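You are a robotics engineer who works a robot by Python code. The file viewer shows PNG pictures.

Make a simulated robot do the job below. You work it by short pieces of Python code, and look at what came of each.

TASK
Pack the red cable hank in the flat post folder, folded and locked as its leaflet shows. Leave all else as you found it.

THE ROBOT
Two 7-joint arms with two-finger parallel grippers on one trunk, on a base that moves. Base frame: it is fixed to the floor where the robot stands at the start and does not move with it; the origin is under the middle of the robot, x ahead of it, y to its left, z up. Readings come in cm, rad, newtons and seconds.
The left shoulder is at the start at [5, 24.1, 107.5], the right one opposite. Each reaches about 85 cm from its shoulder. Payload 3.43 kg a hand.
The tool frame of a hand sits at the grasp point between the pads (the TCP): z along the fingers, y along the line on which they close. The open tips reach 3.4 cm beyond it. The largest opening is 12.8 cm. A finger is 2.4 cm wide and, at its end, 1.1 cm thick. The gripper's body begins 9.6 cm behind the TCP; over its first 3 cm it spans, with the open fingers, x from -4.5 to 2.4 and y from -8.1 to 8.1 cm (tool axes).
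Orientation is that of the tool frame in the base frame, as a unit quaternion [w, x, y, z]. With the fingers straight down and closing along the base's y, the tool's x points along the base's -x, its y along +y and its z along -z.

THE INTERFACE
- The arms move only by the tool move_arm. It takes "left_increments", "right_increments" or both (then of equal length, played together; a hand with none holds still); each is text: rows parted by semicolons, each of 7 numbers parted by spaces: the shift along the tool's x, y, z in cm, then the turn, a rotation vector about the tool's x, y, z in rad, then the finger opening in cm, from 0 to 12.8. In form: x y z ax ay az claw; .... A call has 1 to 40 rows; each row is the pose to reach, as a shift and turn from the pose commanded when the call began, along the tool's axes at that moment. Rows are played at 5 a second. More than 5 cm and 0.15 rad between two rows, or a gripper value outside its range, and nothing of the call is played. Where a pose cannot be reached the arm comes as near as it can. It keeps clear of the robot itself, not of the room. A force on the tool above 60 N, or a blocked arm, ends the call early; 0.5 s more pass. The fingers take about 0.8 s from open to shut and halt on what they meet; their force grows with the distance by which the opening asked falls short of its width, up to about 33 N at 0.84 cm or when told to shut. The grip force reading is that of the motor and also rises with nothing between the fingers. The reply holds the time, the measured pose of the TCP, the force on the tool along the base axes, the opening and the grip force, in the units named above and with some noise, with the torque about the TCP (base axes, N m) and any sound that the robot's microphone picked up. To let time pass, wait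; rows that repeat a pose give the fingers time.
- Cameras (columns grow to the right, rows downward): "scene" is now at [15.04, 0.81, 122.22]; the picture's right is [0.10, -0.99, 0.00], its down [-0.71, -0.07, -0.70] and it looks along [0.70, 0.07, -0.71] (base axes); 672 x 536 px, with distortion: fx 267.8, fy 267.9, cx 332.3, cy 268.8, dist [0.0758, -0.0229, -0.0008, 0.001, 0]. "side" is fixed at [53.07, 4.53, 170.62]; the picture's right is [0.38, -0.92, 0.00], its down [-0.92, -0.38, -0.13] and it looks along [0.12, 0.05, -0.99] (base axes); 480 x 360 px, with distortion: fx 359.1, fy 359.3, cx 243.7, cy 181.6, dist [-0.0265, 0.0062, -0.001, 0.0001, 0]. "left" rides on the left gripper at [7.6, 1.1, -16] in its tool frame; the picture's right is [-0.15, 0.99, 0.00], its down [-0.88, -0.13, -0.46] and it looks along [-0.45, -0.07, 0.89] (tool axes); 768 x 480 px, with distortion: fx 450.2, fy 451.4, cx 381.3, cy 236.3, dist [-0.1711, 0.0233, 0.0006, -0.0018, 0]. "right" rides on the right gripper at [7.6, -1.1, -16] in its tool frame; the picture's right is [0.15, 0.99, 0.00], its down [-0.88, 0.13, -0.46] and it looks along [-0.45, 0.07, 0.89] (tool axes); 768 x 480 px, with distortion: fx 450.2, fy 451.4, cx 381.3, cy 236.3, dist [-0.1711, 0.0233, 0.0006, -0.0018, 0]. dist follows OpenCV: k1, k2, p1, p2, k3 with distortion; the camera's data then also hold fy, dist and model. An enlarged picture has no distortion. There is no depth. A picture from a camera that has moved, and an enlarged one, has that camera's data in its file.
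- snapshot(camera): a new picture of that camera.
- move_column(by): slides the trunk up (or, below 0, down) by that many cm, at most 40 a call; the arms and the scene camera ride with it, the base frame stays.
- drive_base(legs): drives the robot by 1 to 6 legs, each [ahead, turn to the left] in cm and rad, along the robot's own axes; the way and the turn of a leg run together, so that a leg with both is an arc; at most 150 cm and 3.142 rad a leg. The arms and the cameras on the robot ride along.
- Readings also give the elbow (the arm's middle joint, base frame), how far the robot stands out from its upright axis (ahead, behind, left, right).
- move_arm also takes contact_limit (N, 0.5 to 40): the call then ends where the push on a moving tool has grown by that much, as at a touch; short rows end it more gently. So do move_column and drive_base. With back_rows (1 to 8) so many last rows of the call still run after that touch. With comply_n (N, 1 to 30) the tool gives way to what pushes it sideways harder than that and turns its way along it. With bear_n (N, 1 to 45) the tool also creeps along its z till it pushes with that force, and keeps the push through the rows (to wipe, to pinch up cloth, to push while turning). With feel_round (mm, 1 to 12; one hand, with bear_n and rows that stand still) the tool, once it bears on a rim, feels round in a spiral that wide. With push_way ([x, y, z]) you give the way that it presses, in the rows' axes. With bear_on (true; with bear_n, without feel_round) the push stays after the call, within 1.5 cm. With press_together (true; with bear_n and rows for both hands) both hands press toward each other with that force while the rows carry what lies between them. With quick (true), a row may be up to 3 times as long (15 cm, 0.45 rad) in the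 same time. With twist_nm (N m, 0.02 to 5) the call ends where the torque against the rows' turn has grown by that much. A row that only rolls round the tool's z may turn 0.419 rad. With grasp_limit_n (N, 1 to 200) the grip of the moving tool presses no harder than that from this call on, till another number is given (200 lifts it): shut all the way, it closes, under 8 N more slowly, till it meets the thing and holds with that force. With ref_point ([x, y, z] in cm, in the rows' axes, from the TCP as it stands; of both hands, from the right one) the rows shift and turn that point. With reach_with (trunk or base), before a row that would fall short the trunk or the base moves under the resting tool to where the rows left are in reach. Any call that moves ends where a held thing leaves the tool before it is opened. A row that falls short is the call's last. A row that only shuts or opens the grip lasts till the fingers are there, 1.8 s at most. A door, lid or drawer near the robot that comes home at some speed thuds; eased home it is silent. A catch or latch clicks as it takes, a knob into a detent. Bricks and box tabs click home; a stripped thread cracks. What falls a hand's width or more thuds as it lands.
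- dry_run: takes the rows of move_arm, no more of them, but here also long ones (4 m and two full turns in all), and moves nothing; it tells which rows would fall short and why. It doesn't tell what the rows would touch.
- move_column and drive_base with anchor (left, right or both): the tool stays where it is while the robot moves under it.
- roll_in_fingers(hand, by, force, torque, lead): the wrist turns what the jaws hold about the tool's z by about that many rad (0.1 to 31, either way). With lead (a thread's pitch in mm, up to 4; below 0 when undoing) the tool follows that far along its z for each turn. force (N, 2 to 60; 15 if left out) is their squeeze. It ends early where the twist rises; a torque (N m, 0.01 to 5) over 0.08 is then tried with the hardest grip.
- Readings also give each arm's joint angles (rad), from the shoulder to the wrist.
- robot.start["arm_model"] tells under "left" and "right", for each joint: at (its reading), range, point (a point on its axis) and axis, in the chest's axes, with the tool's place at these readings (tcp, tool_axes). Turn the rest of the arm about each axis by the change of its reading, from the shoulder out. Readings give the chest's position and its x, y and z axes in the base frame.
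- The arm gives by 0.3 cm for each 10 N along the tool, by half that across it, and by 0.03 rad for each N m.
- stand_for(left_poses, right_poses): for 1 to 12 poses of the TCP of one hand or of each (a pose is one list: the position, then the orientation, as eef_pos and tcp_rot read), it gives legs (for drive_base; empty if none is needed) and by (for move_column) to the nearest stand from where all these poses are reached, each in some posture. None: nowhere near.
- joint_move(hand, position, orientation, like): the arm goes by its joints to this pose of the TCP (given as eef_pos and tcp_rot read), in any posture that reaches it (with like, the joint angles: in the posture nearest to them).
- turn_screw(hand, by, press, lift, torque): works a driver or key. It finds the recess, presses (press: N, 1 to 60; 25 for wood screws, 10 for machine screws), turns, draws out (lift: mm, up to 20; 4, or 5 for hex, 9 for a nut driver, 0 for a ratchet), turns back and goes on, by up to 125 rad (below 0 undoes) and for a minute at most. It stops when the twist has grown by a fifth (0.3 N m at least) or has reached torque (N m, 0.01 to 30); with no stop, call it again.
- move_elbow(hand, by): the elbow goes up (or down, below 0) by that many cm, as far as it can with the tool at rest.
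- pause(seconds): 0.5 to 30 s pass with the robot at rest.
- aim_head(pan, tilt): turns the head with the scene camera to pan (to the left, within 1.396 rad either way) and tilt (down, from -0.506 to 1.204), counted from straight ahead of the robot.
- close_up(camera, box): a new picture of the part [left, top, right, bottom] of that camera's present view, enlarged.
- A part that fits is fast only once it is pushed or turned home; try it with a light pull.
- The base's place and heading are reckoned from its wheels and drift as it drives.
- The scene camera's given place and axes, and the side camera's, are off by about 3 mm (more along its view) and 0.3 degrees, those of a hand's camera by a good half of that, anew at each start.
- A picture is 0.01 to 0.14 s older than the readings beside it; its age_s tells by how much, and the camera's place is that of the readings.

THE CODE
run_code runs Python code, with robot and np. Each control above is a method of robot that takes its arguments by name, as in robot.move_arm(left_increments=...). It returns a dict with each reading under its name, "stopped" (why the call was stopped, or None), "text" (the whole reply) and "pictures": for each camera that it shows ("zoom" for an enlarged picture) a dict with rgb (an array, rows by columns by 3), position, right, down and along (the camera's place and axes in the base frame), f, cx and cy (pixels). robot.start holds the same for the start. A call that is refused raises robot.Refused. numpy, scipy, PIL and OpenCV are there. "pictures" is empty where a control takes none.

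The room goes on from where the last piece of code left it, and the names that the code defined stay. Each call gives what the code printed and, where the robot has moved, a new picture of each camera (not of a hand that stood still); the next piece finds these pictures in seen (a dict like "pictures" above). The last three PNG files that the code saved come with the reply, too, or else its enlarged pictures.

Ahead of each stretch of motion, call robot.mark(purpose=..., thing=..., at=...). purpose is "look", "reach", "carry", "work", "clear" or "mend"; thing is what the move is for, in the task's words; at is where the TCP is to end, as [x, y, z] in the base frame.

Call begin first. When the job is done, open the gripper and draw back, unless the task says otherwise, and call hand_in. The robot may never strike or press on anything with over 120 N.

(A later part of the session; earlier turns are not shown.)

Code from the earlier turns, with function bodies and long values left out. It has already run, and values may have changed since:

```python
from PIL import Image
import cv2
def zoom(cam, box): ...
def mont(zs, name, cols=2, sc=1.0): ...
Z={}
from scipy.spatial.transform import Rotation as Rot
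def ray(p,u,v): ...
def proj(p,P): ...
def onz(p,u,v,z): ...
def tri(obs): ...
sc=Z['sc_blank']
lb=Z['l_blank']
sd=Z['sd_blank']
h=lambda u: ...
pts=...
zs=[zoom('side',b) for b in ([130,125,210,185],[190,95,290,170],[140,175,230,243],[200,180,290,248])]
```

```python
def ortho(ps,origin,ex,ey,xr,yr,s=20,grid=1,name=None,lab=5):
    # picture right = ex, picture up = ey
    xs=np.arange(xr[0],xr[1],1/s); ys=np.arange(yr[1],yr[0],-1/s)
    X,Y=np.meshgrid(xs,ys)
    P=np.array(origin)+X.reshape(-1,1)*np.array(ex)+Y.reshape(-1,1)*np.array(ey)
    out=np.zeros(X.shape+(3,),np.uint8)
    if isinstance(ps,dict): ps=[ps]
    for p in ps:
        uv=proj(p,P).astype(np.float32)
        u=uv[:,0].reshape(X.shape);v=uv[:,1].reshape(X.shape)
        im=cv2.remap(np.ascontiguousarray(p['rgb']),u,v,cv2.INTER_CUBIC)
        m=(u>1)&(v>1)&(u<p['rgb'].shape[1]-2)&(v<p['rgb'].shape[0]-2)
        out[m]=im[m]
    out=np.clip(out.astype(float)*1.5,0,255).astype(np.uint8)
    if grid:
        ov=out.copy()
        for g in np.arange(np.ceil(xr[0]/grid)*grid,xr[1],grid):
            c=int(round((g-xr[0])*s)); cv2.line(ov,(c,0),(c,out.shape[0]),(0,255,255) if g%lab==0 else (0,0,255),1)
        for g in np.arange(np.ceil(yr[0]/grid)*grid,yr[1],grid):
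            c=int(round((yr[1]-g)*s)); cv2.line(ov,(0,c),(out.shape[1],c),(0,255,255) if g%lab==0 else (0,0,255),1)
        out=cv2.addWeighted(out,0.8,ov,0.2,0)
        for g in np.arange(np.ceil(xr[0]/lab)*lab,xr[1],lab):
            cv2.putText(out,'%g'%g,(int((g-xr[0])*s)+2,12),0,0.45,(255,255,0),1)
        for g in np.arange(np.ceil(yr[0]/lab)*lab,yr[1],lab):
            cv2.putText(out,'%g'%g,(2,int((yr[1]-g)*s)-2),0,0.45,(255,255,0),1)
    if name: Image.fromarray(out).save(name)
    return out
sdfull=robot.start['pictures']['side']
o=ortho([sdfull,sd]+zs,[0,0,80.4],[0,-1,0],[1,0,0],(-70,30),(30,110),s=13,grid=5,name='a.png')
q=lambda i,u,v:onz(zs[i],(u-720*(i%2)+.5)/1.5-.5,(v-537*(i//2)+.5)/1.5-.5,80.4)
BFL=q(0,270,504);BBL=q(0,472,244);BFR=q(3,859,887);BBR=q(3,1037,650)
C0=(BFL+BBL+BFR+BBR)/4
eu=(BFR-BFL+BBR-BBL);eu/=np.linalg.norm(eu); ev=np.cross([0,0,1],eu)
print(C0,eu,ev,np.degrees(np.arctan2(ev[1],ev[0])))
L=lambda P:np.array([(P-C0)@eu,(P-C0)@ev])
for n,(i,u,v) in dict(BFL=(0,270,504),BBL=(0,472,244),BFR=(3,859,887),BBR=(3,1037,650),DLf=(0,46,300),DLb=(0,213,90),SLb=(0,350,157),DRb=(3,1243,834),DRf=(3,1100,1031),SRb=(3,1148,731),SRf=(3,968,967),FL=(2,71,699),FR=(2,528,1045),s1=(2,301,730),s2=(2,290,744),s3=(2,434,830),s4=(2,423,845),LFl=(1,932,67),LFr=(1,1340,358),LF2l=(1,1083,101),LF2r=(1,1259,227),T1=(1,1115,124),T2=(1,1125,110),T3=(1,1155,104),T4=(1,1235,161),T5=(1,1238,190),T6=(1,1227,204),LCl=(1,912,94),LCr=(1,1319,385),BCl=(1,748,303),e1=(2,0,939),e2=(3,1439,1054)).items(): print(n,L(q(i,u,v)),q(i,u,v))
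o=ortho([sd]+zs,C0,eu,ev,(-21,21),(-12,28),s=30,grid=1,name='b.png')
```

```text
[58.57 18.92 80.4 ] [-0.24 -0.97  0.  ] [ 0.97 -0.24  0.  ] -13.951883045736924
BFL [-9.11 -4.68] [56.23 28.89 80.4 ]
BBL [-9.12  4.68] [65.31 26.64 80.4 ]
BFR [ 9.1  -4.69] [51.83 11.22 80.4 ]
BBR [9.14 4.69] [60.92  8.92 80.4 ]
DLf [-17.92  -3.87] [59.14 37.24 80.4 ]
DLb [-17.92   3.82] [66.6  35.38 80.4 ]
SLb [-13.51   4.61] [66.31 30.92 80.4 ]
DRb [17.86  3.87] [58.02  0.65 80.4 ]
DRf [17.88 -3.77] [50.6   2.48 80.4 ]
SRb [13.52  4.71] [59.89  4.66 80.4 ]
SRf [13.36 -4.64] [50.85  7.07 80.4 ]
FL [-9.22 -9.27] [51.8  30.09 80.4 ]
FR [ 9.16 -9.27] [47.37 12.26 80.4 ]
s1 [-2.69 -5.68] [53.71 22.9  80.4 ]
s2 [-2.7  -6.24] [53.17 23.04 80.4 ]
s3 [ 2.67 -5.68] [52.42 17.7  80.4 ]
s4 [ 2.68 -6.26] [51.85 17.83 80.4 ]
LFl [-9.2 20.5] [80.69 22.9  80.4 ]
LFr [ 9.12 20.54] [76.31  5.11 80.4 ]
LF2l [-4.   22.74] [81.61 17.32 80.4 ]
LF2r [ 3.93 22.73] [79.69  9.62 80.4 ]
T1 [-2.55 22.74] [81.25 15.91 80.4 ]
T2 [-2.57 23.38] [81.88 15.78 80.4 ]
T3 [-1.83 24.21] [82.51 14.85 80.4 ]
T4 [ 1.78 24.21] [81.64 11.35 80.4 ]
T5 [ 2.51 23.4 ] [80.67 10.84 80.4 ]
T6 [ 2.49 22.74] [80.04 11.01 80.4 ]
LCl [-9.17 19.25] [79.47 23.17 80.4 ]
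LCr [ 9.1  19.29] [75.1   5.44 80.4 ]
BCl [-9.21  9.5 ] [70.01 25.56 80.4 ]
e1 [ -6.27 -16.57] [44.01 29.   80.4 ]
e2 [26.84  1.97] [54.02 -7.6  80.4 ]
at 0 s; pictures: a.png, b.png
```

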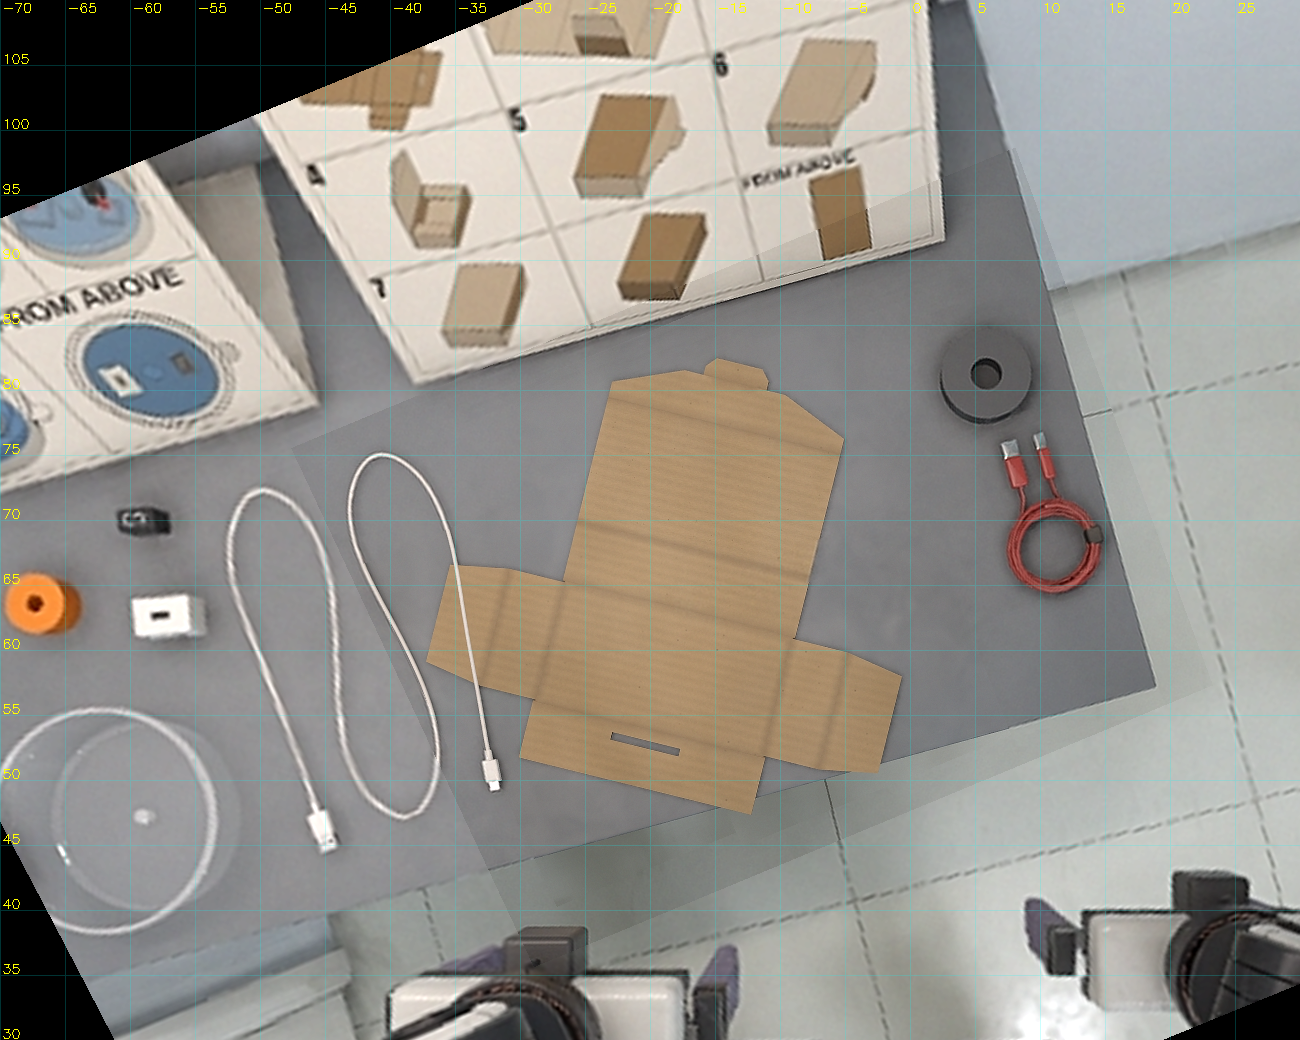

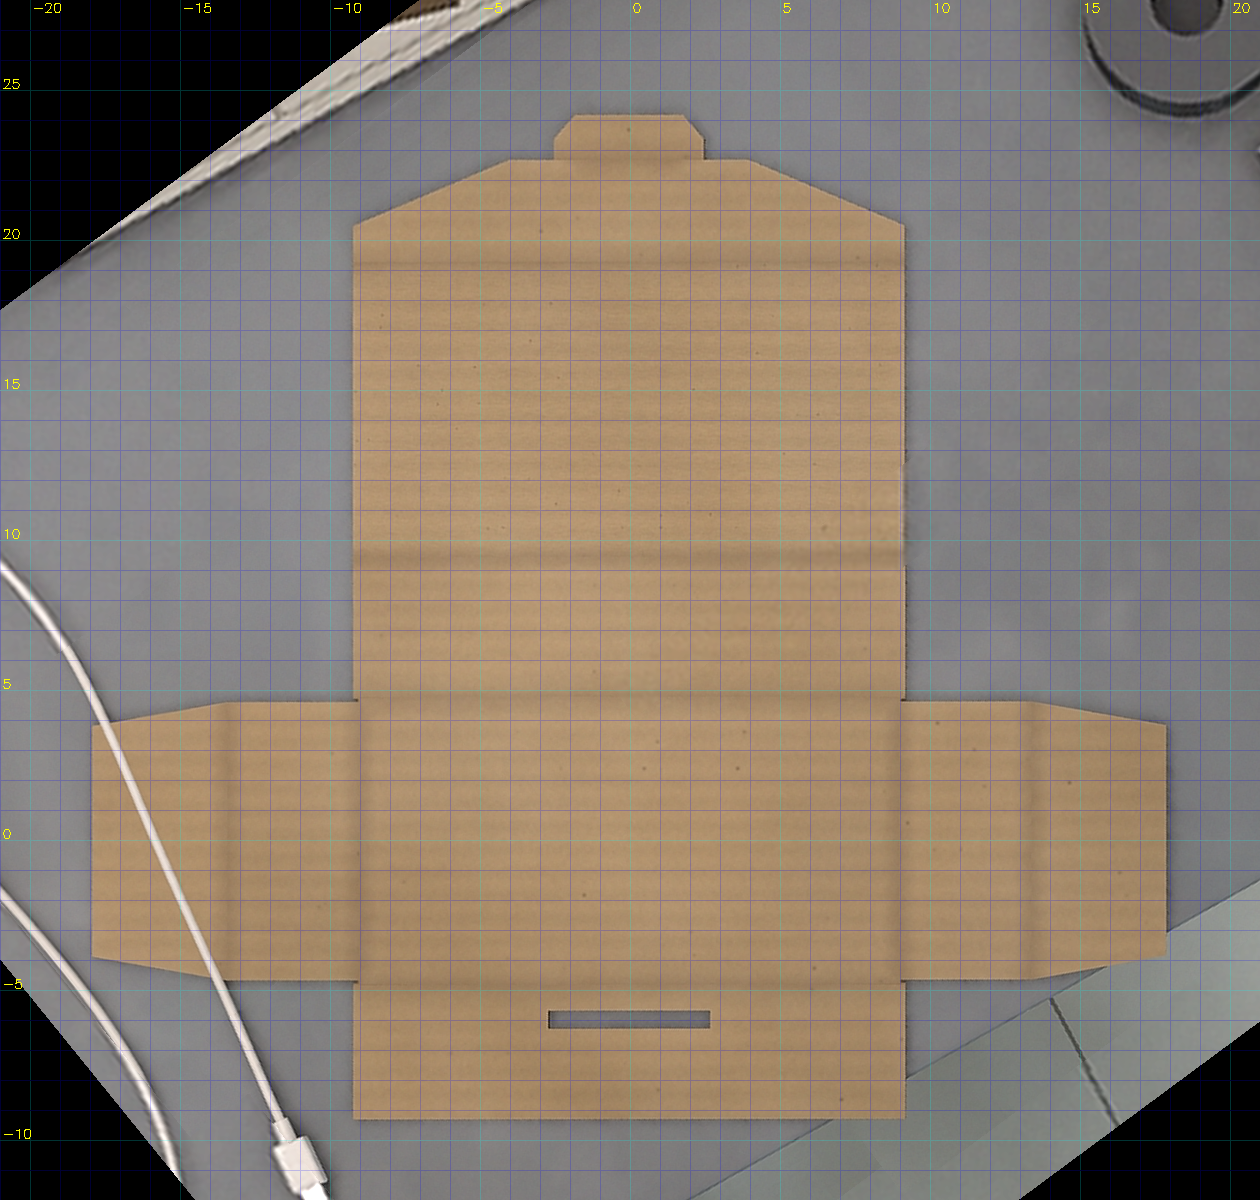

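```python
S0=robot.start
def Rq(q): return Rot.from_quat([q[1],q[2],q[3],q[0]]).as_matrix()
def qR(R):
    q=Rot.from_matrix(R).as_quat(); return [float(q[3]),float(q[0]),float(q[1]),float(q[2])]
def draw(p,segs,col=(0,255,0),sc=1,im=None):
    if im is None:
        im=np.clip(p['rgb'].astype(float)*1.4,0,255).astype(np.uint8)
        if sc!=1: im=cv2.resize(im,None,fx=sc,fy=sc,interpolation=cv2.INTER_CUBIC)
    for s in segs:
        uv=(proj(p,s)+0.5)*sc-0.5
        if np.abs(uv).max()>1e5: continue
        cv2.polylines(im,[np.round(uv*16).astype(np.int32)],False,col,1,cv2.LINE_AA,4)
    return im
def fing_segs(st,hand):
    P=np.array(st[hand+'_eef_pos']);R=Rq(st[hand+'_tcp_rot']);w=st[hand+'_gripper_width']/2
    segs=[]
    for s in (1,-1):
        for z in (3.4,0,-3,-6,-9.6):
            segs.append(np.array([[-1.2,s*w,z],[1.2,s*w,z],[1.2,s*(w+1.1),z],[-1.2,s*(w+1.1),z],[-1.2,s*w,z]])@R.T+P)
    return segs
f1=zoom('scene',[50,110,190,255]);f2=zoom('scene',[190,120,330,260]);f3=zoom('scene',[370,190,480,300]);f4=zoom('scene',[495,200,615,310])
mont([draw(f1,fing_segs(S0,'left')),draw(f2,fing_segs(S0,'left')),draw(f3,fing_segs(S0,'right')),draw(f4,fing_segs(S0,'right'))],'a.png')
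g1=zoom('right',[20,130,300,330]);g2=zoom('right',[470,170,740,390]);g3=zoom('side',[50,235,200,350]);g4=zoom('side',[260,280,380,360])
mont([draw(g1,fing_segs(S0,'right')),draw(g2,fing_segs(S0,'right')),draw(g3,fing_segs(S0,'left'),sc=1.4),draw(g4,fing_segs(S0,'right'),sc=1.4)],'b.png')
```

```text
at 0 s; pictures: a.png, b.png
```

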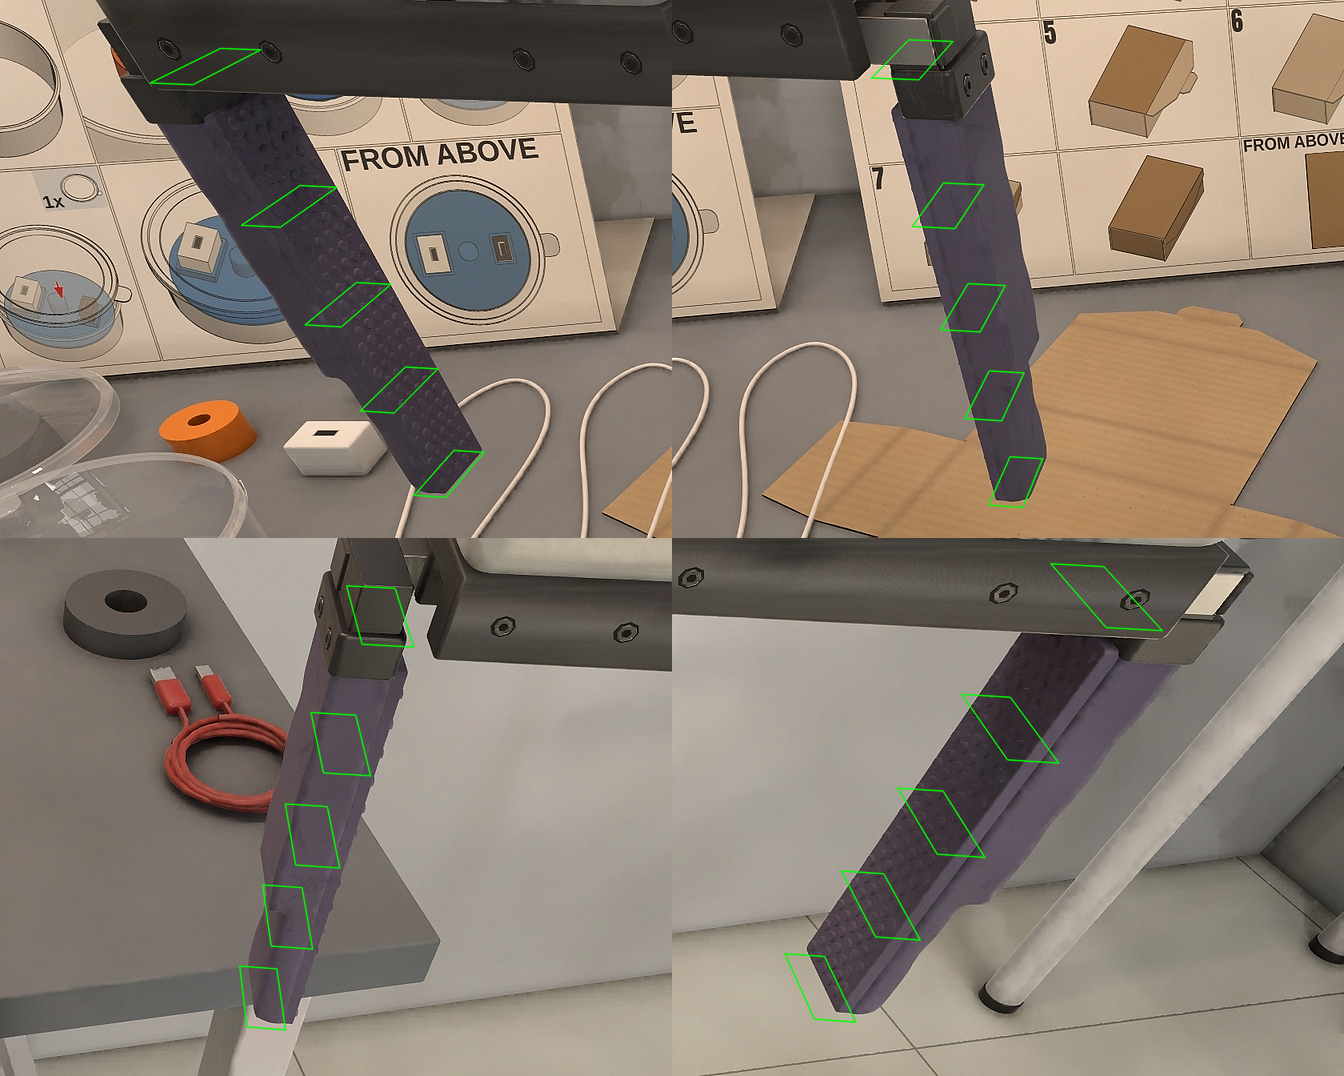

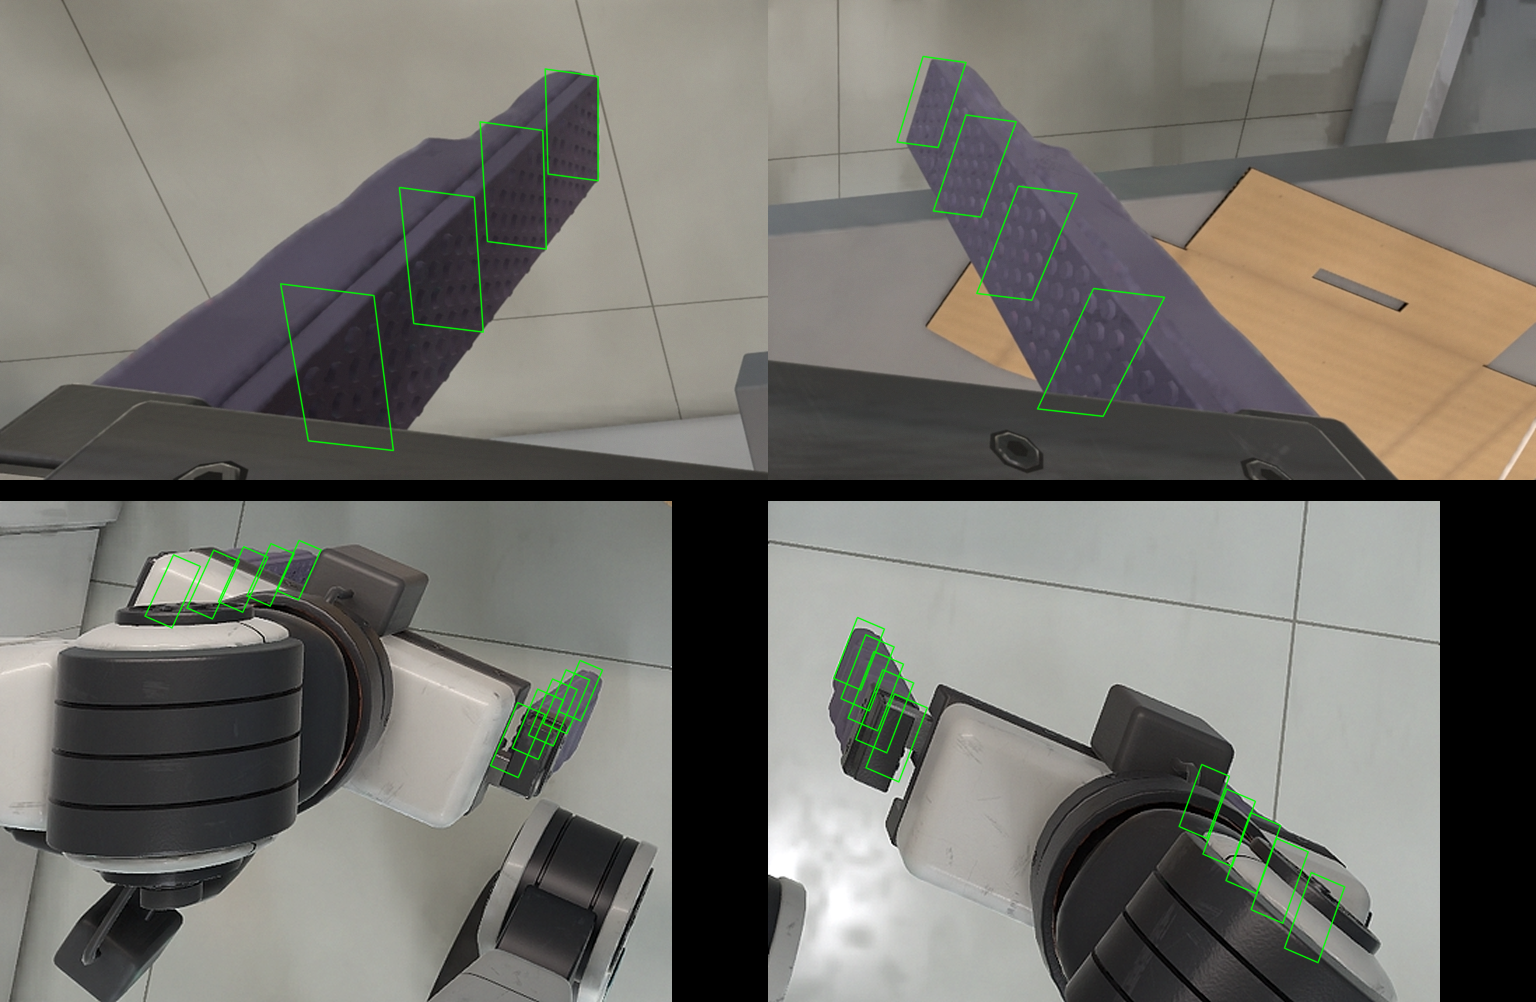

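```python
from scipy.optimize import least_squares
from scipy.spatial.transform import Slerp
AM=robot.start['arm_model']
def fk(hand,qv,allp=False):
    m=AM[hand];R=np.eye(3);t=np.zeros(3);ps=[]
    for i in range(7):
        a=np.array(m['axis'][i]);p=np.array(m['point'][i]);ps.append(R@p+t)
        Ri=Rot.from_rotvec(a/np.linalg.norm(a)*(qv[i]-m['at'][i])).as_matrix()
        t=R@(p-Ri@p)+t;R=R@Ri
    P=R@np.array(m['tcp'])+t;Rt=R@np.array(m['tool_axes']).T
    return (P,Rt,ps) if allp else (P,Rt)
EZ=np.array([0,0,1.])
def unit(v): v=np.array(v,float); return v/np.linalg.norm(v)
def Rzx(z,x):
    z=unit(z);x=np.array(x,float);x=unit(x-z*(x@z));return np.stack([x,np.cross(z,x),z],1)
def rot(ax,deg): return Rot.from_rotvec(unit(ax)*np.radians(deg)).as_matrix()
ea=unit([54.02-44.01,-7.6-29.0,0]);eb=np.cross(EZ,ea);TO=np.array([57.1,-18.8,80.25])
T=lambda a,b,z=0:TO+a*ea+b*eb+z*EZ
print(ea,eb,np.arctan2(eb[1],eb[0]))
pl=lambda P,R:[float(x) for x in P]+qR(R)
a0=-26.5
Lp=[pl(C0-3.5*eu+1.5*ev+3.4*EZ,Rzx(-EZ,-ev)),pl(T(a0-3.5,3.3,3.5),Rzx(-EZ,-eb)),pl(T(a0-15.6,-3.8,0),Rzx(eb,-ea)),pl(T(a0-9,-3.8,6.6),Rzx(eb,EZ)),pl(T(a0-6,-3.8,3.5),Rzx(eb,ea-EZ)),pl(T(a0,-7.5,0),Rzx(eb,ea)),pl(T(a0,-7.5,0),Rzx(eb,-ea))]
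Rp=[pl([68,-11,83.8],Rzx(-EZ,-eb)),pl(T(a0+15.6,-3.8,0),Rzx(eb,ea)),pl(T(a0+9,-3.8,6.6),Rzx(eb,EZ)),pl(T(a0+6,-3.8,3.5),Rzx(eb,-ea-EZ)),pl(T(a0+2,1.8,3.5),Rzx(-EZ,ea)),pl(T(a0-9,5,4.6),Rzx(eb,ea)),pl(T(a0-9,5,4.6),Rzx(eb,EZ))]
print(robot.stand_for(left_poses=Lp,right_poses=Rp)['text'])
print(robot.stand_for(left_poses=Lp,right_poses=Rp[1:])['text'])
print(robot.stand_for(left_poses=Lp)['text'])
print(robot.stand_for(right_poses=Rp[:1])['text'])
print([x for x in dir(robot) if not x.startswith('_')])
```

```text
[ 0.26 -0.96  0.  ] [ 0.96  0.26 -0.  ] 0.2669685966555934
legs: None
by: None
legs: None
by: None
legs: [[0.0, -1.25], [23.72, 0.0], [0.0, 0.988]]
by: 0.0
legs: [[0.0, 0.464], [16.77, 0.0], [0.0, -0.464]]
by: 0.0
['Refused', 'start']
at 0 s; pictures: scene, side
```

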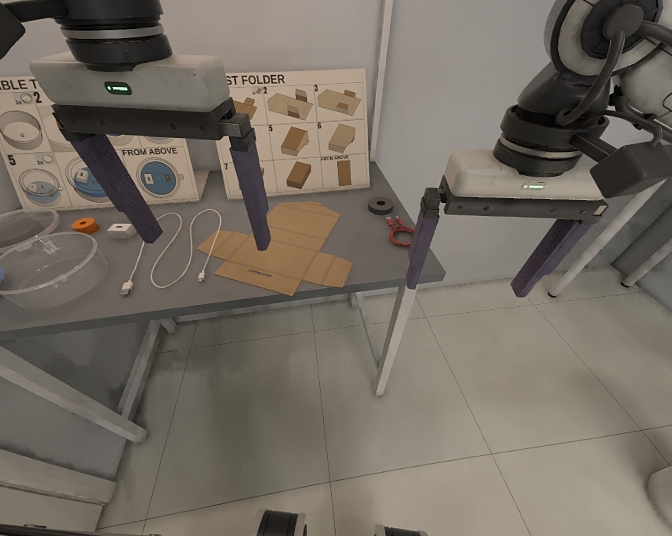

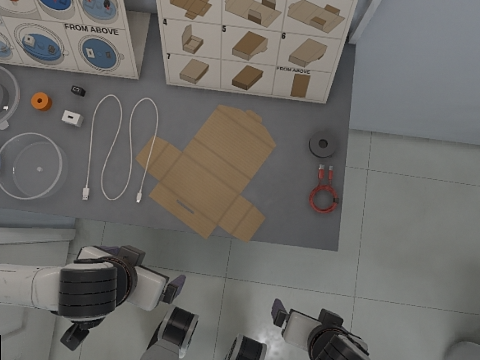

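```python
import time
def ok(hand,P,R):
    r=robot.stand_for(**{hand+'_poses':[pl(P,R)]}); return r['legs'],r['by']
t0=time.time()
EX=np.array([1.,0,0]);EY=np.array([0,1.,0])
for x in (46,52,58):
    for y in (-22,-10,2):
        print(x,y,[ok('right',[x,y,82],Rzx(EX,xx)) for xx in (-EY,EZ,EY,EY-EZ)],round(time.time()-t0))
for x in (54,58,62): print(x,[ok('right',[x,y,83.8],Rzx(-EZ,-EX)) for y in (-28,-10,5)])
```

```text
46 -22 [([], 0.0), ([], 0.0), ([], 0.0), ([], 0.0)] 1
46 -10 [([], 0.0), ([], 0.0), ([], -20.0), ([], -10.0)] 1
46 2 [([], 0.0), ([], 0.0), ([], -20.0), ([[-7.5, 0.0]], 0.0)] 2
52 -22 [([], 0.0), ([], 0.0), ([], 0.0), ([], 0.0)] 2
52 -10 [([], 0.0), ([], 0.0), ([], -10.0), ([], -10.0)] 3
52 2 [([], 0.0), ([], 0.0), ([], -10.0), ([], 0.0)] 4
58 -22 [([], 0.0), ([], 0.0), ([], 0.0), ([], 0.0)] 4
58 -10 [([], 0.0), ([], 0.0), ([], -10.0), ([], -10.0)] 5
58 2 [([], 0.0), ([], 0.0), ([], -10.0), ([], -10.0)] 6
54 [([], 0.0), ([[7.5, 0.0]], 0.0), ([[0.0, 0.785], [10.61, 0.0], [0.0, -0.785]], 0.0)]
58 [([[7.5, 0.0]], 0.0), ([[7.5, 0.0]], 0.0), ([[15.0, 0.0]], 0.0)]
62 [([[7.5, 0.0]], 0.0), ([[15.0, 0.0]], 0.0), ([[0.0, 0.464], [16.77, 0.0], [0.0, -0.464]], 0.0)]
at 0 s; pictures: scene, side
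```

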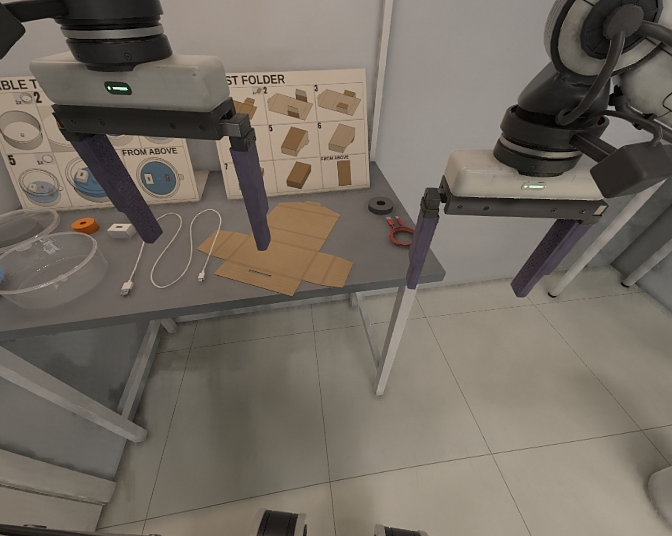

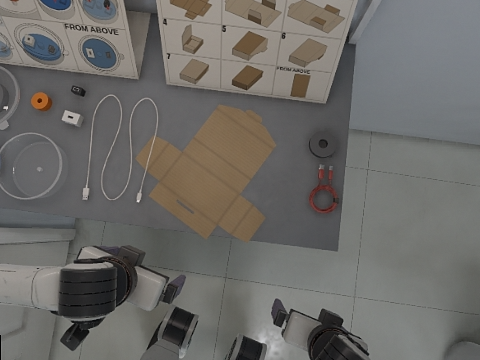

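```python
ST=dict(robot.start)
CMD={h:[np.array(ST[h+'_eef_pos'],float),Rq(ST[h+'_tcp_rot']),12.8] for h in ('left','right')}
def rows(hand,poses,frm=None):
    P0,R0,_=frm or CMD[hand]
    out=[]
    for P,R,w in poses:
        d=R0.T@(np.array(P)-P0);rv=Rot.from_matrix(R0.T@R).as_rotvec()
        out.append(' '.join('%.4f'%x for x in list(d)+list(rv)+[w]))
    return '; '.join(out)
def dry(left=None,right=None):
    kw={}
    if left: kw['left_increments']=rows('left',left)
    if right: kw['right_increments']=rows('right',right)
    try: return robot.dry_run(**kw)['text']
    except robot.Refused as e: return 'REFUSED '+str(e)
m=AM['right'];p=np.array(m['point']);print(np.linalg.norm(p[3]-p[1]),np.linalg.norm(p[5]-p[3]))
for x in (56,59,62,65):
    print(x,dry(right=[([x,-26,83.8],Rzx(-EZ,-EX),8)]))
for x in (50,53,56,59):
    print(x,dry(right=[([x,0,83.8],Rzx(-EZ,-EX),8)]))
for x in (42,46):
  for sg in (1,-1):
    path=[([x-4,-20,86],Rzx(EX-EZ,sg*-EY-0.5*EX),3),([x-3,-18,80.3],Rzx(EX,sg*-EY),3),([x,-18,80.3],Rzx(EX,sg*-EY),3),([x,-12,87],Rzx(EX,sg*EZ),3),([x,-9,85],Rzx(EX,sg*EY),3),([x,-9,83],Rzx(EX,sg*(EY-EZ)),3)]
    print(x,sg,dry(right=path))
```

```text
31.06670565090544 30.06838372776296
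56 every row is in reach
59 every row is in reach
62 every row is in reach
65 every row is in reach
50 every row is in reach
53 every row is in reach
56 every row is in reach
59 every row is in reach
42 1 right hand would fall short: row 1, 2, 3, 4, 5, 6 (row 1: joint 4 at its end (1 is at the shoulder); short by 3.4 cm and 0.384 rad; another posture of the arm reaches the last pose; with reach_with the robot looks for a place from which the rows are in reach)
42 -1 right hand would fall short: row 1, 2, 3, 4, 5, 6 (row 1: joint 4 at its end (1 is at the shoulder); short by 4.1 cm and 0.471 rad; another posture of the arm reaches the last pose; with reach_with the robot looks for a place from which the rows are in reach)
46 1 right hand would fall short: row 1, 2, 3, 4, 5, 6 (row 1: joint 4 at its end (1 is at the shoulder); short by 1.2 cm and 0.157 rad; another posture of the arm reaches the last pose; with reach_with the robot looks for a place from which the rows are in reach)
46 -1 right hand would fall short: row 1, 2, 3, 4, 5, 6 (row 1: joint 4 at its end (1 is at the shoulder); short by 1.9 cm and 0.227 rad; another posture of the arm reaches the last pose; with reach_with the robot looks for a place from which the rows are in reach)
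at 0 s; pictures: scene, side
```

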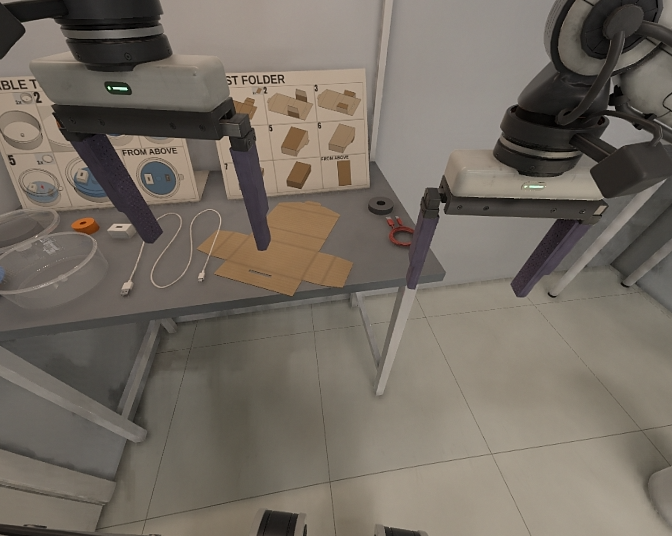

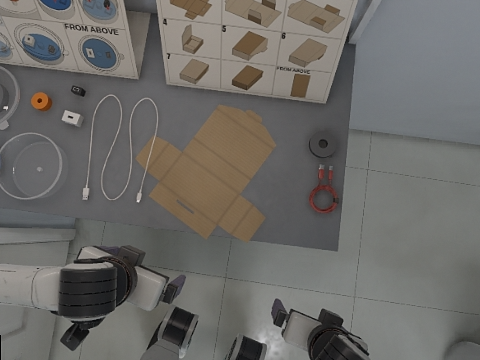

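```python
def pitchR(p,roll,f=EX):
    # fingers along f pitched down by p deg; roll 0 = camera below/robot side
    z=np.cos(np.radians(p))*f-np.sin(np.radians(p))*EZ
    x=-np.sin(np.radians(p))*f-np.cos(np.radians(p))*EZ
    return Rzx(z,x)@rot([0,0,1],roll)
print(pitchR(0,90)[:,0])
for x in (46.4,50):
  for r0 in (-90,90):
    path=[([44,-18,87],pitchR(55,r0*.4),3),([43,-21,82],pitchR(25,r0*.7),3),([x-4,-22,80.3],pitchR(0,r0),3),([x,-22,80.3],pitchR(0,r0),3),([x,-16,87],pitchR(0,r0-90),3),([x,-13,85],pitchR(0,r0-180),3),([x,-14,83],pitchR(0,r0-230),3)]
    print(x,r0,dry(right=path))
for x in (46.4,50):
  for r0 in (-90,90):
    path=[([44,15,87],pitchR(55,r0*.4),3),([43,11,82],pitchR(25,r0*.7),3),([x-4,9,80.3],pitchR(0,r0),3),([x,9,80.3],pitchR(0,r0),3),([x,3,87],pitchR(0,r0+90),3),([x,0,85],pitchR(0,r0+180),3),([x,1,83],pitchR(0,r0+230),3)]
    print('L',x,r0,dry(left=path))
```

```text
[ 0.  1. -0.]
46.4 -90 right hand would fall short: row 2, 3, 4, 5, 6, 7 (row 2: joint 4 at its end (1 is at the shoulder); short by 3.1 cm and 0.367 rad; another posture of the arm reaches the last pose; with reach_with the robot looks for a place from which the rows are in reach)
46.4 90 right hand would fall short: row 2, 3, 4, 5, 6, 7 (row 2: joint 4 at its end (1 is at the shoulder); short by 3.6 cm and 0.419 rad; another posture of the arm reaches the last pose; with reach_with the robot looks for a place from which the rows are in reach)
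50 -90 right hand would fall short: row 2, 3, 4, 5, 6, 7 (row 2: joint 4 at its end (1 is at the shoulder); short by 3.1 cm and 0.367 rad; another posture of the arm reaches the last pose; with reach_with the robot looks for a place from which the rows are in reach)
50 90 right hand would fall short: row 2, 3, 4, 5, 6, 7 (row 2: joint 4 at its end (1 is at the shoulder); short by 3.6 cm and 0.419 rad; another posture of the arm reaches the last pose; with reach_with the robot looks for a place from which the rows are in reach)
L 46.4 -90 left hand would fall short: row 3, 4, 5, 6, 7 (row 3: joint 3, 5 at its end (1 is at the shoulder); short by 2.1 cm and 0.524 rad; another posture of the arm reaches the last pose; with reach_with the robot looks for a place from which the rows are in reach)
L 46.4 90 left hand would fall short: row 3, 4, 5, 6, 7 (row 3: joint 3, 5, 6 at its end (1 is at the shoulder); short by 1.4 cm and 0.349 rad; another posture of the arm reaches the last pose; with reach_with the robot looks for a place from which the rows are in reach)
L 50 -90 left hand would fall short: row 3, 4, 5 (row 3: joint 3, 5 at its end (1 is at the shoulder); short by 3.2 cm and 0.541 rad; another posture of the arm reaches the last pose; with reach_with the robot looks for a place from which the rows are in reach)
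L 50 90 left hand would fall short: row 3, 4, 5, 6, 7 (row 3: joint 3, 5 at its end (1 is at the shoulder); short by 2.2 cm and 0.384 rad; another posture of the arm reaches the last pose; with reach_with the robot looks for a place from which the rows are in reach)
at 0 s; pictures: scene, side
```

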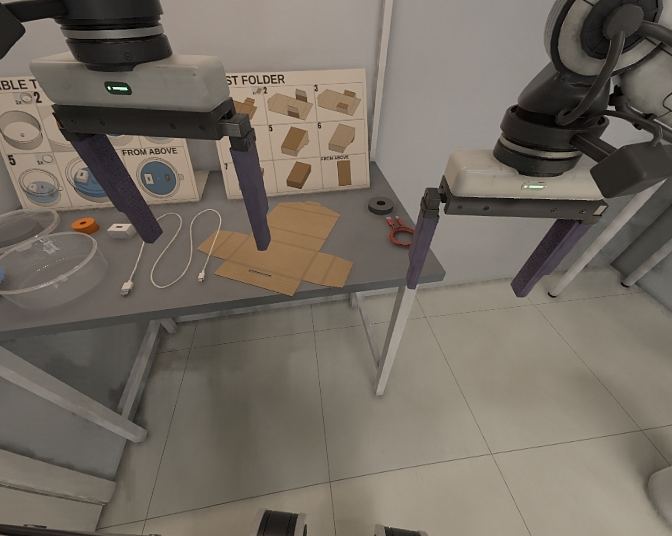

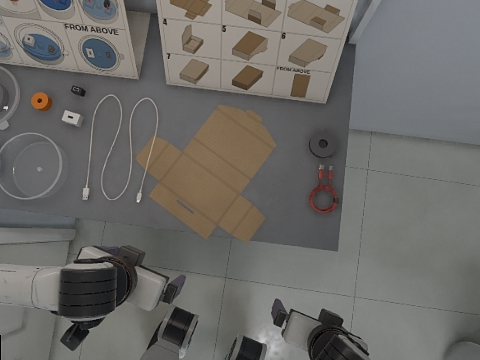

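```python
for j4 in (0.035,0.3,1,2,2.3,2.51):
    qv=list(AM['right']['at']);qv[3]=j4;ps=fk('right',qv,True)[2];print(j4,np.linalg.norm(ps[5]-ps[1]))
def ik(hand,P,R,q0,wreg=0.02,elb=None,bounds=True):
    rg=np.array(AM[hand]['range'])
    def f(qv):
        p,r,ps=fk(hand,qv,True)
        e=[p-P,20*Rot.from_matrix(r@R.T).as_rotvec(),wreg*(qv-q0)]
        if elb is not None: e.append(0.02*(ps[3]-elb))
        return np.concatenate(e)
    q0=np.array(q0,float)
    if bounds: q0=np.clip(q0,rg[:,0]+1e-3,rg[:,1]-1e-3)
    s=least_squares(f,q0,bounds=(rg[:,0],rg[:,1]) if bounds else (-np.inf,np.inf),max_nfev=40)
    return s.x,np.linalg.norm(s.fun[:6])
rng=np.random.default_rng(0)
ch=np.array([0,0,107.58])
for hand,P,R in (('right',[46.4,-22,80.3],pitchR(0,-90)),('right',[46.4,-13,85],pitchR(0,90)),('left',[46.4,9,80.3],pitchR(0,90)),('left',[46.4,0,85],pitchR(0,-90))):
    rg=np.array(AM[hand]['range']);out=[]
    for k in range(12):
        qv,e=ik(hand,np.array(P)-ch,R,rng.uniform(rg[:,0],rg[:,1])*0.8)
        if e<0.1: out.append(np.r_[qv,fk(hand,qv,True)[2][3]+ch])
    print(hand,P);print(np.array(sorted(out,key=lambda r:r[-1])))
```

```text
0.035 61.06484144838999
0.3 60.91675762373176
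1 55.45475252576382
2 36.33413100528546
2.3 28.582686420973815
2.51 22.765844277971926
right [46.4, -22, 80.3]
[[ -0.43   0.26  -0.23   2.15  -1.17  -0.35  -0.28  -5.66 -31.67  79.39]
 [ -0.43   0.26  -0.23   2.15  -1.17  -0.35  -0.28  -5.66 -31.68  79.4 ]
 [ -0.47  -0.18   0.03   2.15   0.77  -0.15  -2.48  -7.07 -18.65  79.48]
 [ -0.47  -0.25   0.07   2.15   0.98  -0.21  -2.73  -6.79 -16.67  79.81]
 [ -0.39   0.38  -0.32   2.15  -1.21  -0.47  -0.16  -4.27 -35.09  80.04]
 [ -0.45  -0.4    0.17   2.15  -1.97   0.35   0.13  -5.65 -12.31  80.89]
 [  0.19   0.93  -1.12   2.15  -1.11  -1.15   0.23   9.61 -47.87  88.11]
 [  1.02   0.91  -2.09   2.15  -0.91  -1.58   0.5   21.85 -47.56  96.12]]
right [46.4, -13, 85]
[[ -0.39  -0.04  -0.4    2.22  -1.02  -0.42   2.36  -5.01 -22.2   78.23]
 [ -0.39  -0.04  -0.4    2.22   2.12   0.42  -0.78  -5.02 -22.18  78.24]
 [ -0.41  -0.1   -0.37   2.22   2.18   0.36  -0.89  -5.68 -20.26  78.66]
 [  0.03   0.52  -0.89   2.22   2.06   1.06  -0.27   7.18 -38.19  79.98]
 [ -0.47  -0.27  -0.28   2.22  -0.63  -0.23   1.82  -6.78 -15.45  80.17]
 [ -0.51  -0.4   -0.22   2.22  -0.03  -0.18   1.14  -7.07 -11.6   81.83]
 [  0.6    0.71  -1.5    2.22   2.21   1.49   0.02  19.08 -42.76  87.11]]
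left [46.4, 9, 80.3]
[[ 0.08  0.43 -1.03  2.02 -1.22 -1.09 -0.13  8.41 35.38 78.83]
 [-0.43 -0.18 -0.4   2.02 -1.55 -0.29 -0.35 -5.95 17.78 79.21]
 [ 0.13  0.45 -1.08  2.02 -1.2  -1.14 -0.11  9.63 36.02 79.27]
 [-0.5  -0.38 -0.28  2.02 -1.84 -0.07 -0.19 -7.09 12.   81.67]
 [-0.51 -0.4  -0.27  2.02 -1.95 -0.05 -0.1  -7.13 11.51 81.92]
 [ 0.5   0.55 -1.48  2.02 -1.03 -1.45  0.05 18.3  38.57 83.52]]
left [46.4, 0, 85]
[[-0.09 -0.04 -0.87  1.95  1.77  0.89 -0.46  3.49 21.49 76.67]
 [-0.15 -0.09 -0.81  1.95  1.73  0.8  -0.48  1.65 19.83 77.  ]
 [-0.19 -0.12 -0.78  1.95  1.71  0.75 -0.49  0.75 18.93 77.25]
 [ 0.47  0.24 -1.39  1.95  2.11  1.49 -0.21 19.24 29.52 80.51]
 [ 0.47  0.24 -1.39  1.95  2.11  1.49 -0.21 19.29 29.53 80.54]
 [-0.42 -0.4  -0.59  1.95  1.48  0.39 -0.5  -4.95 10.98 81.25]
 [-0.42 -0.4  -0.59  1.95  1.48  0.38 -0.5  -4.95 10.98 81.25]
 [ 0.6   0.25 -1.51  1.95 -0.95 -1.59  3.   22.28 29.97 82.44]
 [ 1.    0.21 -1.88  1.95 -0.64 -1.88 -3.   30.44 28.6  90.34]
 [ 1.04  0.19 -1.92  1.95 -0.6  -1.91 -2.96 31.24 28.14 91.46]]
at 0 s; pictures: none, as the robot has not moved
```

```python
def ik_sw(hand,P,R,sw,q0):
    # sw: elbow swivel, 0 = down, positive = outward (deg)
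    sg=1 if hand=='left' else -1
    S=np.array([5,sg*24.11,0]);W=P-23.6*R[:,2];n=unit(W-S)
    d=unit(np.cross(n,EY)*-1);o=sg*np.cross(d,n)*-1
    if o[1]*sg<0:o=-o
    tgt=np.cos(np.radians(sw))*d+np.sin(np.radians(sw))*o
    def f(qv):
        p,r,ps=fk(hand,qv,True);e=ps[3]-S;e=unit(e-n*(e@n))
        return np.concatenate([p-P,20*Rot.from_matrix(r@R.T).as_rotvec(),5*(e-tgt)])
    s=least_squares(f,np.array(q0,float),max_nfev=40);return s.x
for tz in (107.6,113,118):
  for sw in (15,45):
    print(tz,sw)
    qv=[-0.4,0.3,-0.3,2.1,-1.2,-0.5,2.8];ql=[-0.2,0.2,-0.6,2,-1.2,-.8,2.8]
    for (P,r),(Pl,rl) in zip((([46.4,-22,80.3],90),([46.4,-16,87],0),([46.4,-13,85],-90),([46.4,-14,83],-140)),(([46.4,9,80.3],-90),([46.4,3,87],0),([46.4,0,85],90),([46.4,1,83],140))):
        qv=ik_sw('right',np.array(P)-tz*EZ,pitchR(0,r),sw,qv);ql=ik_sw('left',np.array(Pl)-tz*EZ,pitchR(0,rl),sw,ql);print('  ',qv,ql)
```

```text
107.6 15
   [-0.44  0.19 -0.19  2.15 -1.12 -0.28  2.76] [-0.36 -0.04 -0.5   2.02 -1.48 -0.46  2.82]
   [-0.35  0.1  -0.38  2.31 -0.86 -0.52  0.75] [-0.26 -0.15 -0.69  2.08 -1.33 -0.64  0.92]
   [-0.35  0.04 -0.45  2.22 -1.07 -0.5  -0.68] [-0.27 -0.21 -0.71  1.95 -1.5  -0.63 -0.5 ]
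   [-0.38  0.06 -0.41  2.17 -1.15 -0.44 -1.44] [-0.29 -0.19 -0.67  1.92 -1.56 -0.59 -1.28]
107.6 45
   [-0.27  0.62 -0.53  2.15 -1.22 -0.72  3.14] [-0.09  0.31 -0.83  2.02 -1.31 -0.9   2.94]
   [-0.1   0.51 -0.68  2.31 -1.   -0.92  1.19] [ 0.06  0.15 -0.97  2.08 -1.19 -1.08  1.1 ]
   [-0.09  0.42 -0.76  2.22 -1.11 -0.92 -0.35] [ 0.05  0.07 -1.    1.95 -1.28 -1.06 -0.4 ]
   [-0.12  0.44 -0.73  2.17 -1.16 -0.87 -1.13] [ 0.01  0.1  -0.97  1.92 -1.32 -1.02 -1.2 ]
113 15
   [-0.43  0.18 -0.2   1.96 -1.77 -0.26  3.42] [-0.36 -0.05 -0.46  1.84 -1.85 -0.43  3.24]
   [-0.4   0.09 -0.35  2.15 -1.18 -0.39  1.09] [-0.31 -0.15 -0.62  1.93 -1.57 -0.54  1.22]
   [-0.39  0.04 -0.41  2.05 -1.42 -0.4  -0.3 ] [-0.3  -0.21 -0.64  1.8  -1.76 -0.56 -0.19]
   [-0.39  0.05 -0.38  2.   -1.56 -0.37 -0.99] [-0.31 -0.2  -0.61  1.76 -1.84 -0.54 -0.95]
113 45
   [-0.26  0.58 -0.57  1.96 -1.45 -0.7   3.39] [-0.12  0.28 -0.82  1.84 -1.48 -0.85  3.17]
   [-0.17  0.49 -0.68  2.15 -1.2  -0.82  1.4 ] [-0.02  0.15 -0.93  1.93 -1.34 -0.98  1.29]
   [-0.14  0.41 -0.75  2.05 -1.29 -0.84 -0.13] [-0.01  0.07 -0.96  1.8  -1.43 -0.98 -0.2 ]
   [-0.16  0.42 -0.73  2.   -1.36 -0.81 -0.9 ] [-0.03  0.09 -0.94  1.76 -1.47 -0.95 -1.  ]
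118 15
   [-0.4   0.16 -0.21  1.77 -2.24 -0.33  3.91] [-0.33 -0.06 -0.43  1.65 -2.17 -0.47  3.6 ]
   [-0.41  0.08 -0.33  1.99 -1.61 -0.34  1.55] [-0.32 -0.16 -0.57  1.78 -1.85 -0.51  1.55]
   [-0.38  0.03 -0.39  1.88 -1.82 -0.38  0.14] [-0.3  -0.22 -0.59  1.64 -2.02 -0.56  0.12]
   [-0.38  0.04 -0.36  1.82 -1.97 -0.38 -0.55] [-0.3  -0.21 -0.55  1.59 -2.11 -0.55 -0.63]
118 45
   [-0.23  0.53 -0.61  1.77 -1.65 -0.72  3.61] [-0.11  0.25 -0.82  1.65 -1.65 -0.84  3.38]
   [-0.19  0.46 -0.69  1.99 -1.38 -0.78  1.61] [-0.06  0.14 -0.91  1.78 -1.48 -0.92  1.49]
   [-0.16  0.38 -0.75  1.88 -1.47 -0.81  0.09] [-0.04  0.05 -0.93  1.64 -1.57 -0.93 -0.  ]
   [-0.17  0.39 -0.74  1.82 -1.54 -0.79 -0.69] [-0.05  0.07 -0.91  1.59 -1.62 -0.92 -0.79]
at 0 s; pictures: none, as the robot has not moved
```

```python
def cur(h): return [np.array(ST[h+'_eef_pos'],float),Rq(ST[h+'_tcp_rot']),CMD[h][2]]
def upd(r):
    global LAST
    LAST=r
    for k,v in r.items():
        if k not in('pictures',): ST[k]=v
    for h in ('left','right'): CMD[h][0],CMD[h][1],_=cur(h)
def path(h,wps,step=3.5,astep=0.12,n=None,ease=True,smooth=0,start=None):
    W=[start or cur(h)]+[[np.array(P,float),R,w] for P,R,w in wps]
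    c=[max(np.linalg.norm(b[0]-a[0])/step,np.linalg.norm(Rot.from_matrix(a[1].T@b[1]).as_rotvec())/astep,1e-3) for a,b in zip(W,W[1:])]
    s=np.r_[0,np.cumsum(c)]
    n=n or int(np.ceil(s[-1]+(1.5 if ease else 0)))
    v=np.ones(n)
    if ease and n>4: v[0]=0.55;v[-1]=0.35;v[-2]=0.7
    t=np.minimum(np.cumsum(v)/v.sum()*s[-1],s[-1])
    sl=Slerp(s,Rot.from_matrix([w[1] for w in W]))
    Ps=np.stack([np.interp(t,s,[w[0][i] for w in W]) for i in range(3)],1)
    for _ in range(smooth):
        E=np.vstack([W[0][0],Ps]);Ps[:-1]=0.25*E[:-2]+0.5*E[1:-1]+0.25*E[2:]
    return [(Ps[i],sl(t[i]).as_matrix(),float(np.interp(t[i],s,[w[2] for w in W]))) for i in range(n)]
def brief(r):
    print('t',r.get('time_s'),'stopped:',r['stopped'])
    for l in r['text'].split('\n'):
        if not l.startswith(('left_','right_','time_s','trunk','robot x','stands','chest','head')): print('  >',l)
    for h in ('left','right'):
        if h+'_eef_pos' in r: print(' ',h[0],r[h+'_eef_pos'],'F',r[h+'_contact_force'],'M',r[h+'_wrist_torque'],'w',r[h+'_gripper_width'],r[h+'_finger_force'],'q',np.array(r[h+'_joint angles']))
def go(left=None,right=None,quiet=False,**kw):
    if left and right:
        n=max(len(left),len(right));left=left+[left[-1]]*(n-len(left));right=right+[right[-1]]*(n-len(right))
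    if left: kw['left_increments']=rows('left',left)
    if right: kw['right_increments']=rows('right',right)
    r=robot.move_arm(**kw)
    if left: CMD['left'][2]=left[-1][2]
    if right: CMD['right'][2]=right[-1][2]
    upd(r)
    if not quiet: brief(r)
    return r
def mark(p,t,at): robot.mark(purpose=p,thing=t,at=[round(float(x),1) for x in at])
Rl=Rzx(-EZ,-ev);Pl=C0+1.5*ev+3.4*EZ
pa=path('left',[(Pl+6*EZ-2*ev,Rl,12.8),(Pl+1.3*EZ,Rl,12.8)],smooth=1)
print(dry(left=pa))
mark('reach','flat post folder',Pl)
go(left=pa)
go(left=path('left',[(Pl-0.9*EZ,Rl,12.8)],step=0.2,ease=False),contact_limit=3)
```

```text
every row is in reach
t 2.5 stopped: None
  > left joints allow a turn about the tool's z of: [0.175, -5.76]
  l [59.81, 18.4, 84.7] F [-0.3, -0.2, 0.9] M [0.01, 0.02, 0.02] w 12.8 0.0 q [ 1.63  0.39 -1.66  1.01 -1.49  1.55 -2.77]
  r [41.69, -14.51, 96.31] F [-0.3, 0.4, 0.8] M [-0.02, -0.02, -0.01] w 12.79 0.0 q [ 1.58  0.61 -1.18  1.85 -1.45  1.95 -1.87]
t 5.2 stopped: stopped in row 10 (left hand): the force on the tool changed by as much as was asked; the commanded pose now lies on the row's line, as far along as the tool got
  > left joints allow a turn about the tool's z of: [0.175, -5.76]
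  > stopped in row 10 (left hand): the force on the tool changed by as much as was asked; the commanded pose now lies on the row's line, as far along as the tool got
  l [60.21, 18.58, 83.67] F [0.7, 0.2, 0.2] M [0.03, -0.04, 0.01] w 12.8 0.1 q [ 1.61  0.39 -1.66  1.01 -1.5   1.52 -2.77]
  r [41.69, -14.53, 96.3] F [-0.1, 0.2, 0.1] M [-0.02, 0.01, 0.0] w 12.79 0.1 q [ 1.58  0.61 -1.18  1.85 -1.45  1.95 -1.87]
at 5 s; pictures: scene, left, side
```

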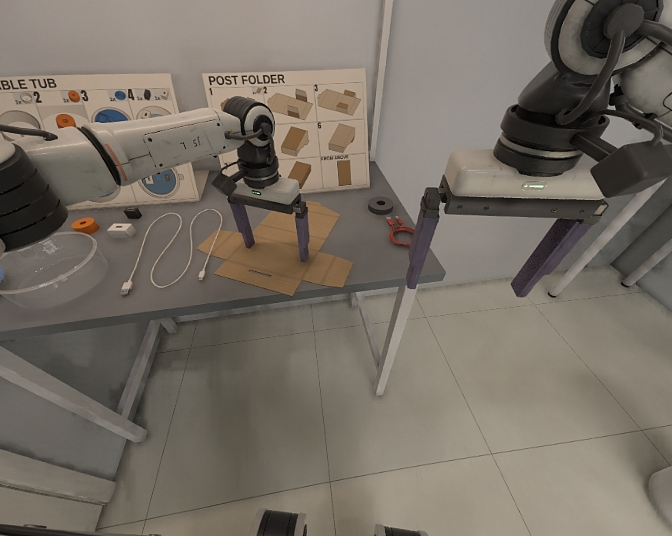

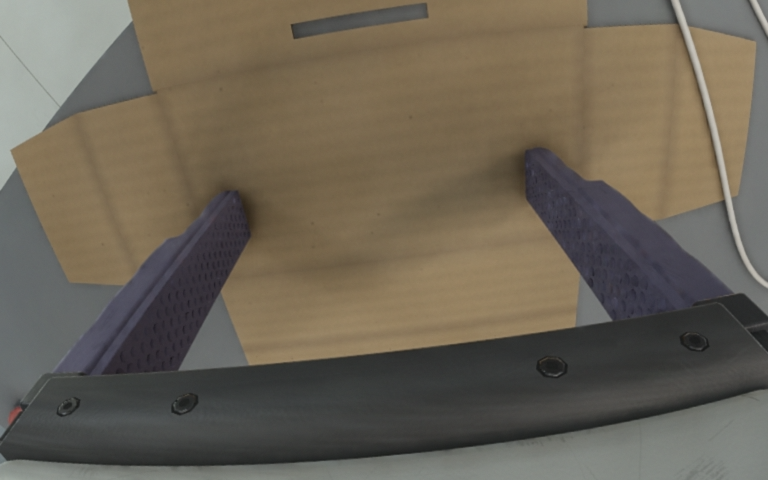

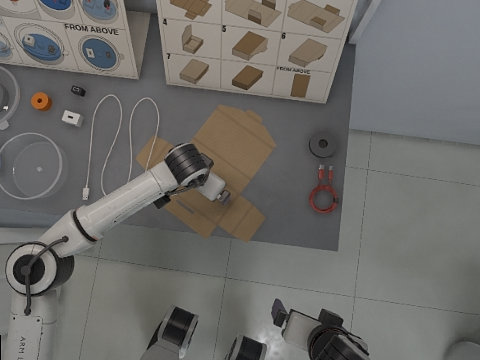

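```python
P0,R0,_=cur('left')
mark('work','flat post folder',P0+3*ea)
pa=[(P0,Rl,12.8)]*3+path('left',[(P0+3*ea,Rl,12.8)],step=1.0,ease=False)
go(left=pa,bear_n=5)
z=zoom('scene',[110,190,360,310]);mont([z],'a.png',cols=1,sc=2)
```

```text
t 7.0 stopped: None
  > left joints allow a turn about the tool's z of: [0.175, -5.76]
  l [60.88, 15.77, 83.64] F [-0.6, 2.0, 5.8] M [0.02, 0.03, -0.02] w 12.8 0.1 q [ 1.6   0.3  -1.65  0.92 -1.5   1.53 -2.77]
  r [41.66, -14.53, 96.31] F [-0.2, 0.2, 0.6] M [0.03, -0.03, 0.03] w 12.79 0.0 q [ 1.58  0.61 -1.18  1.85 -1.45  1.95 -1.87]
at 7 s; pictures: scene, left, side, a.png
```

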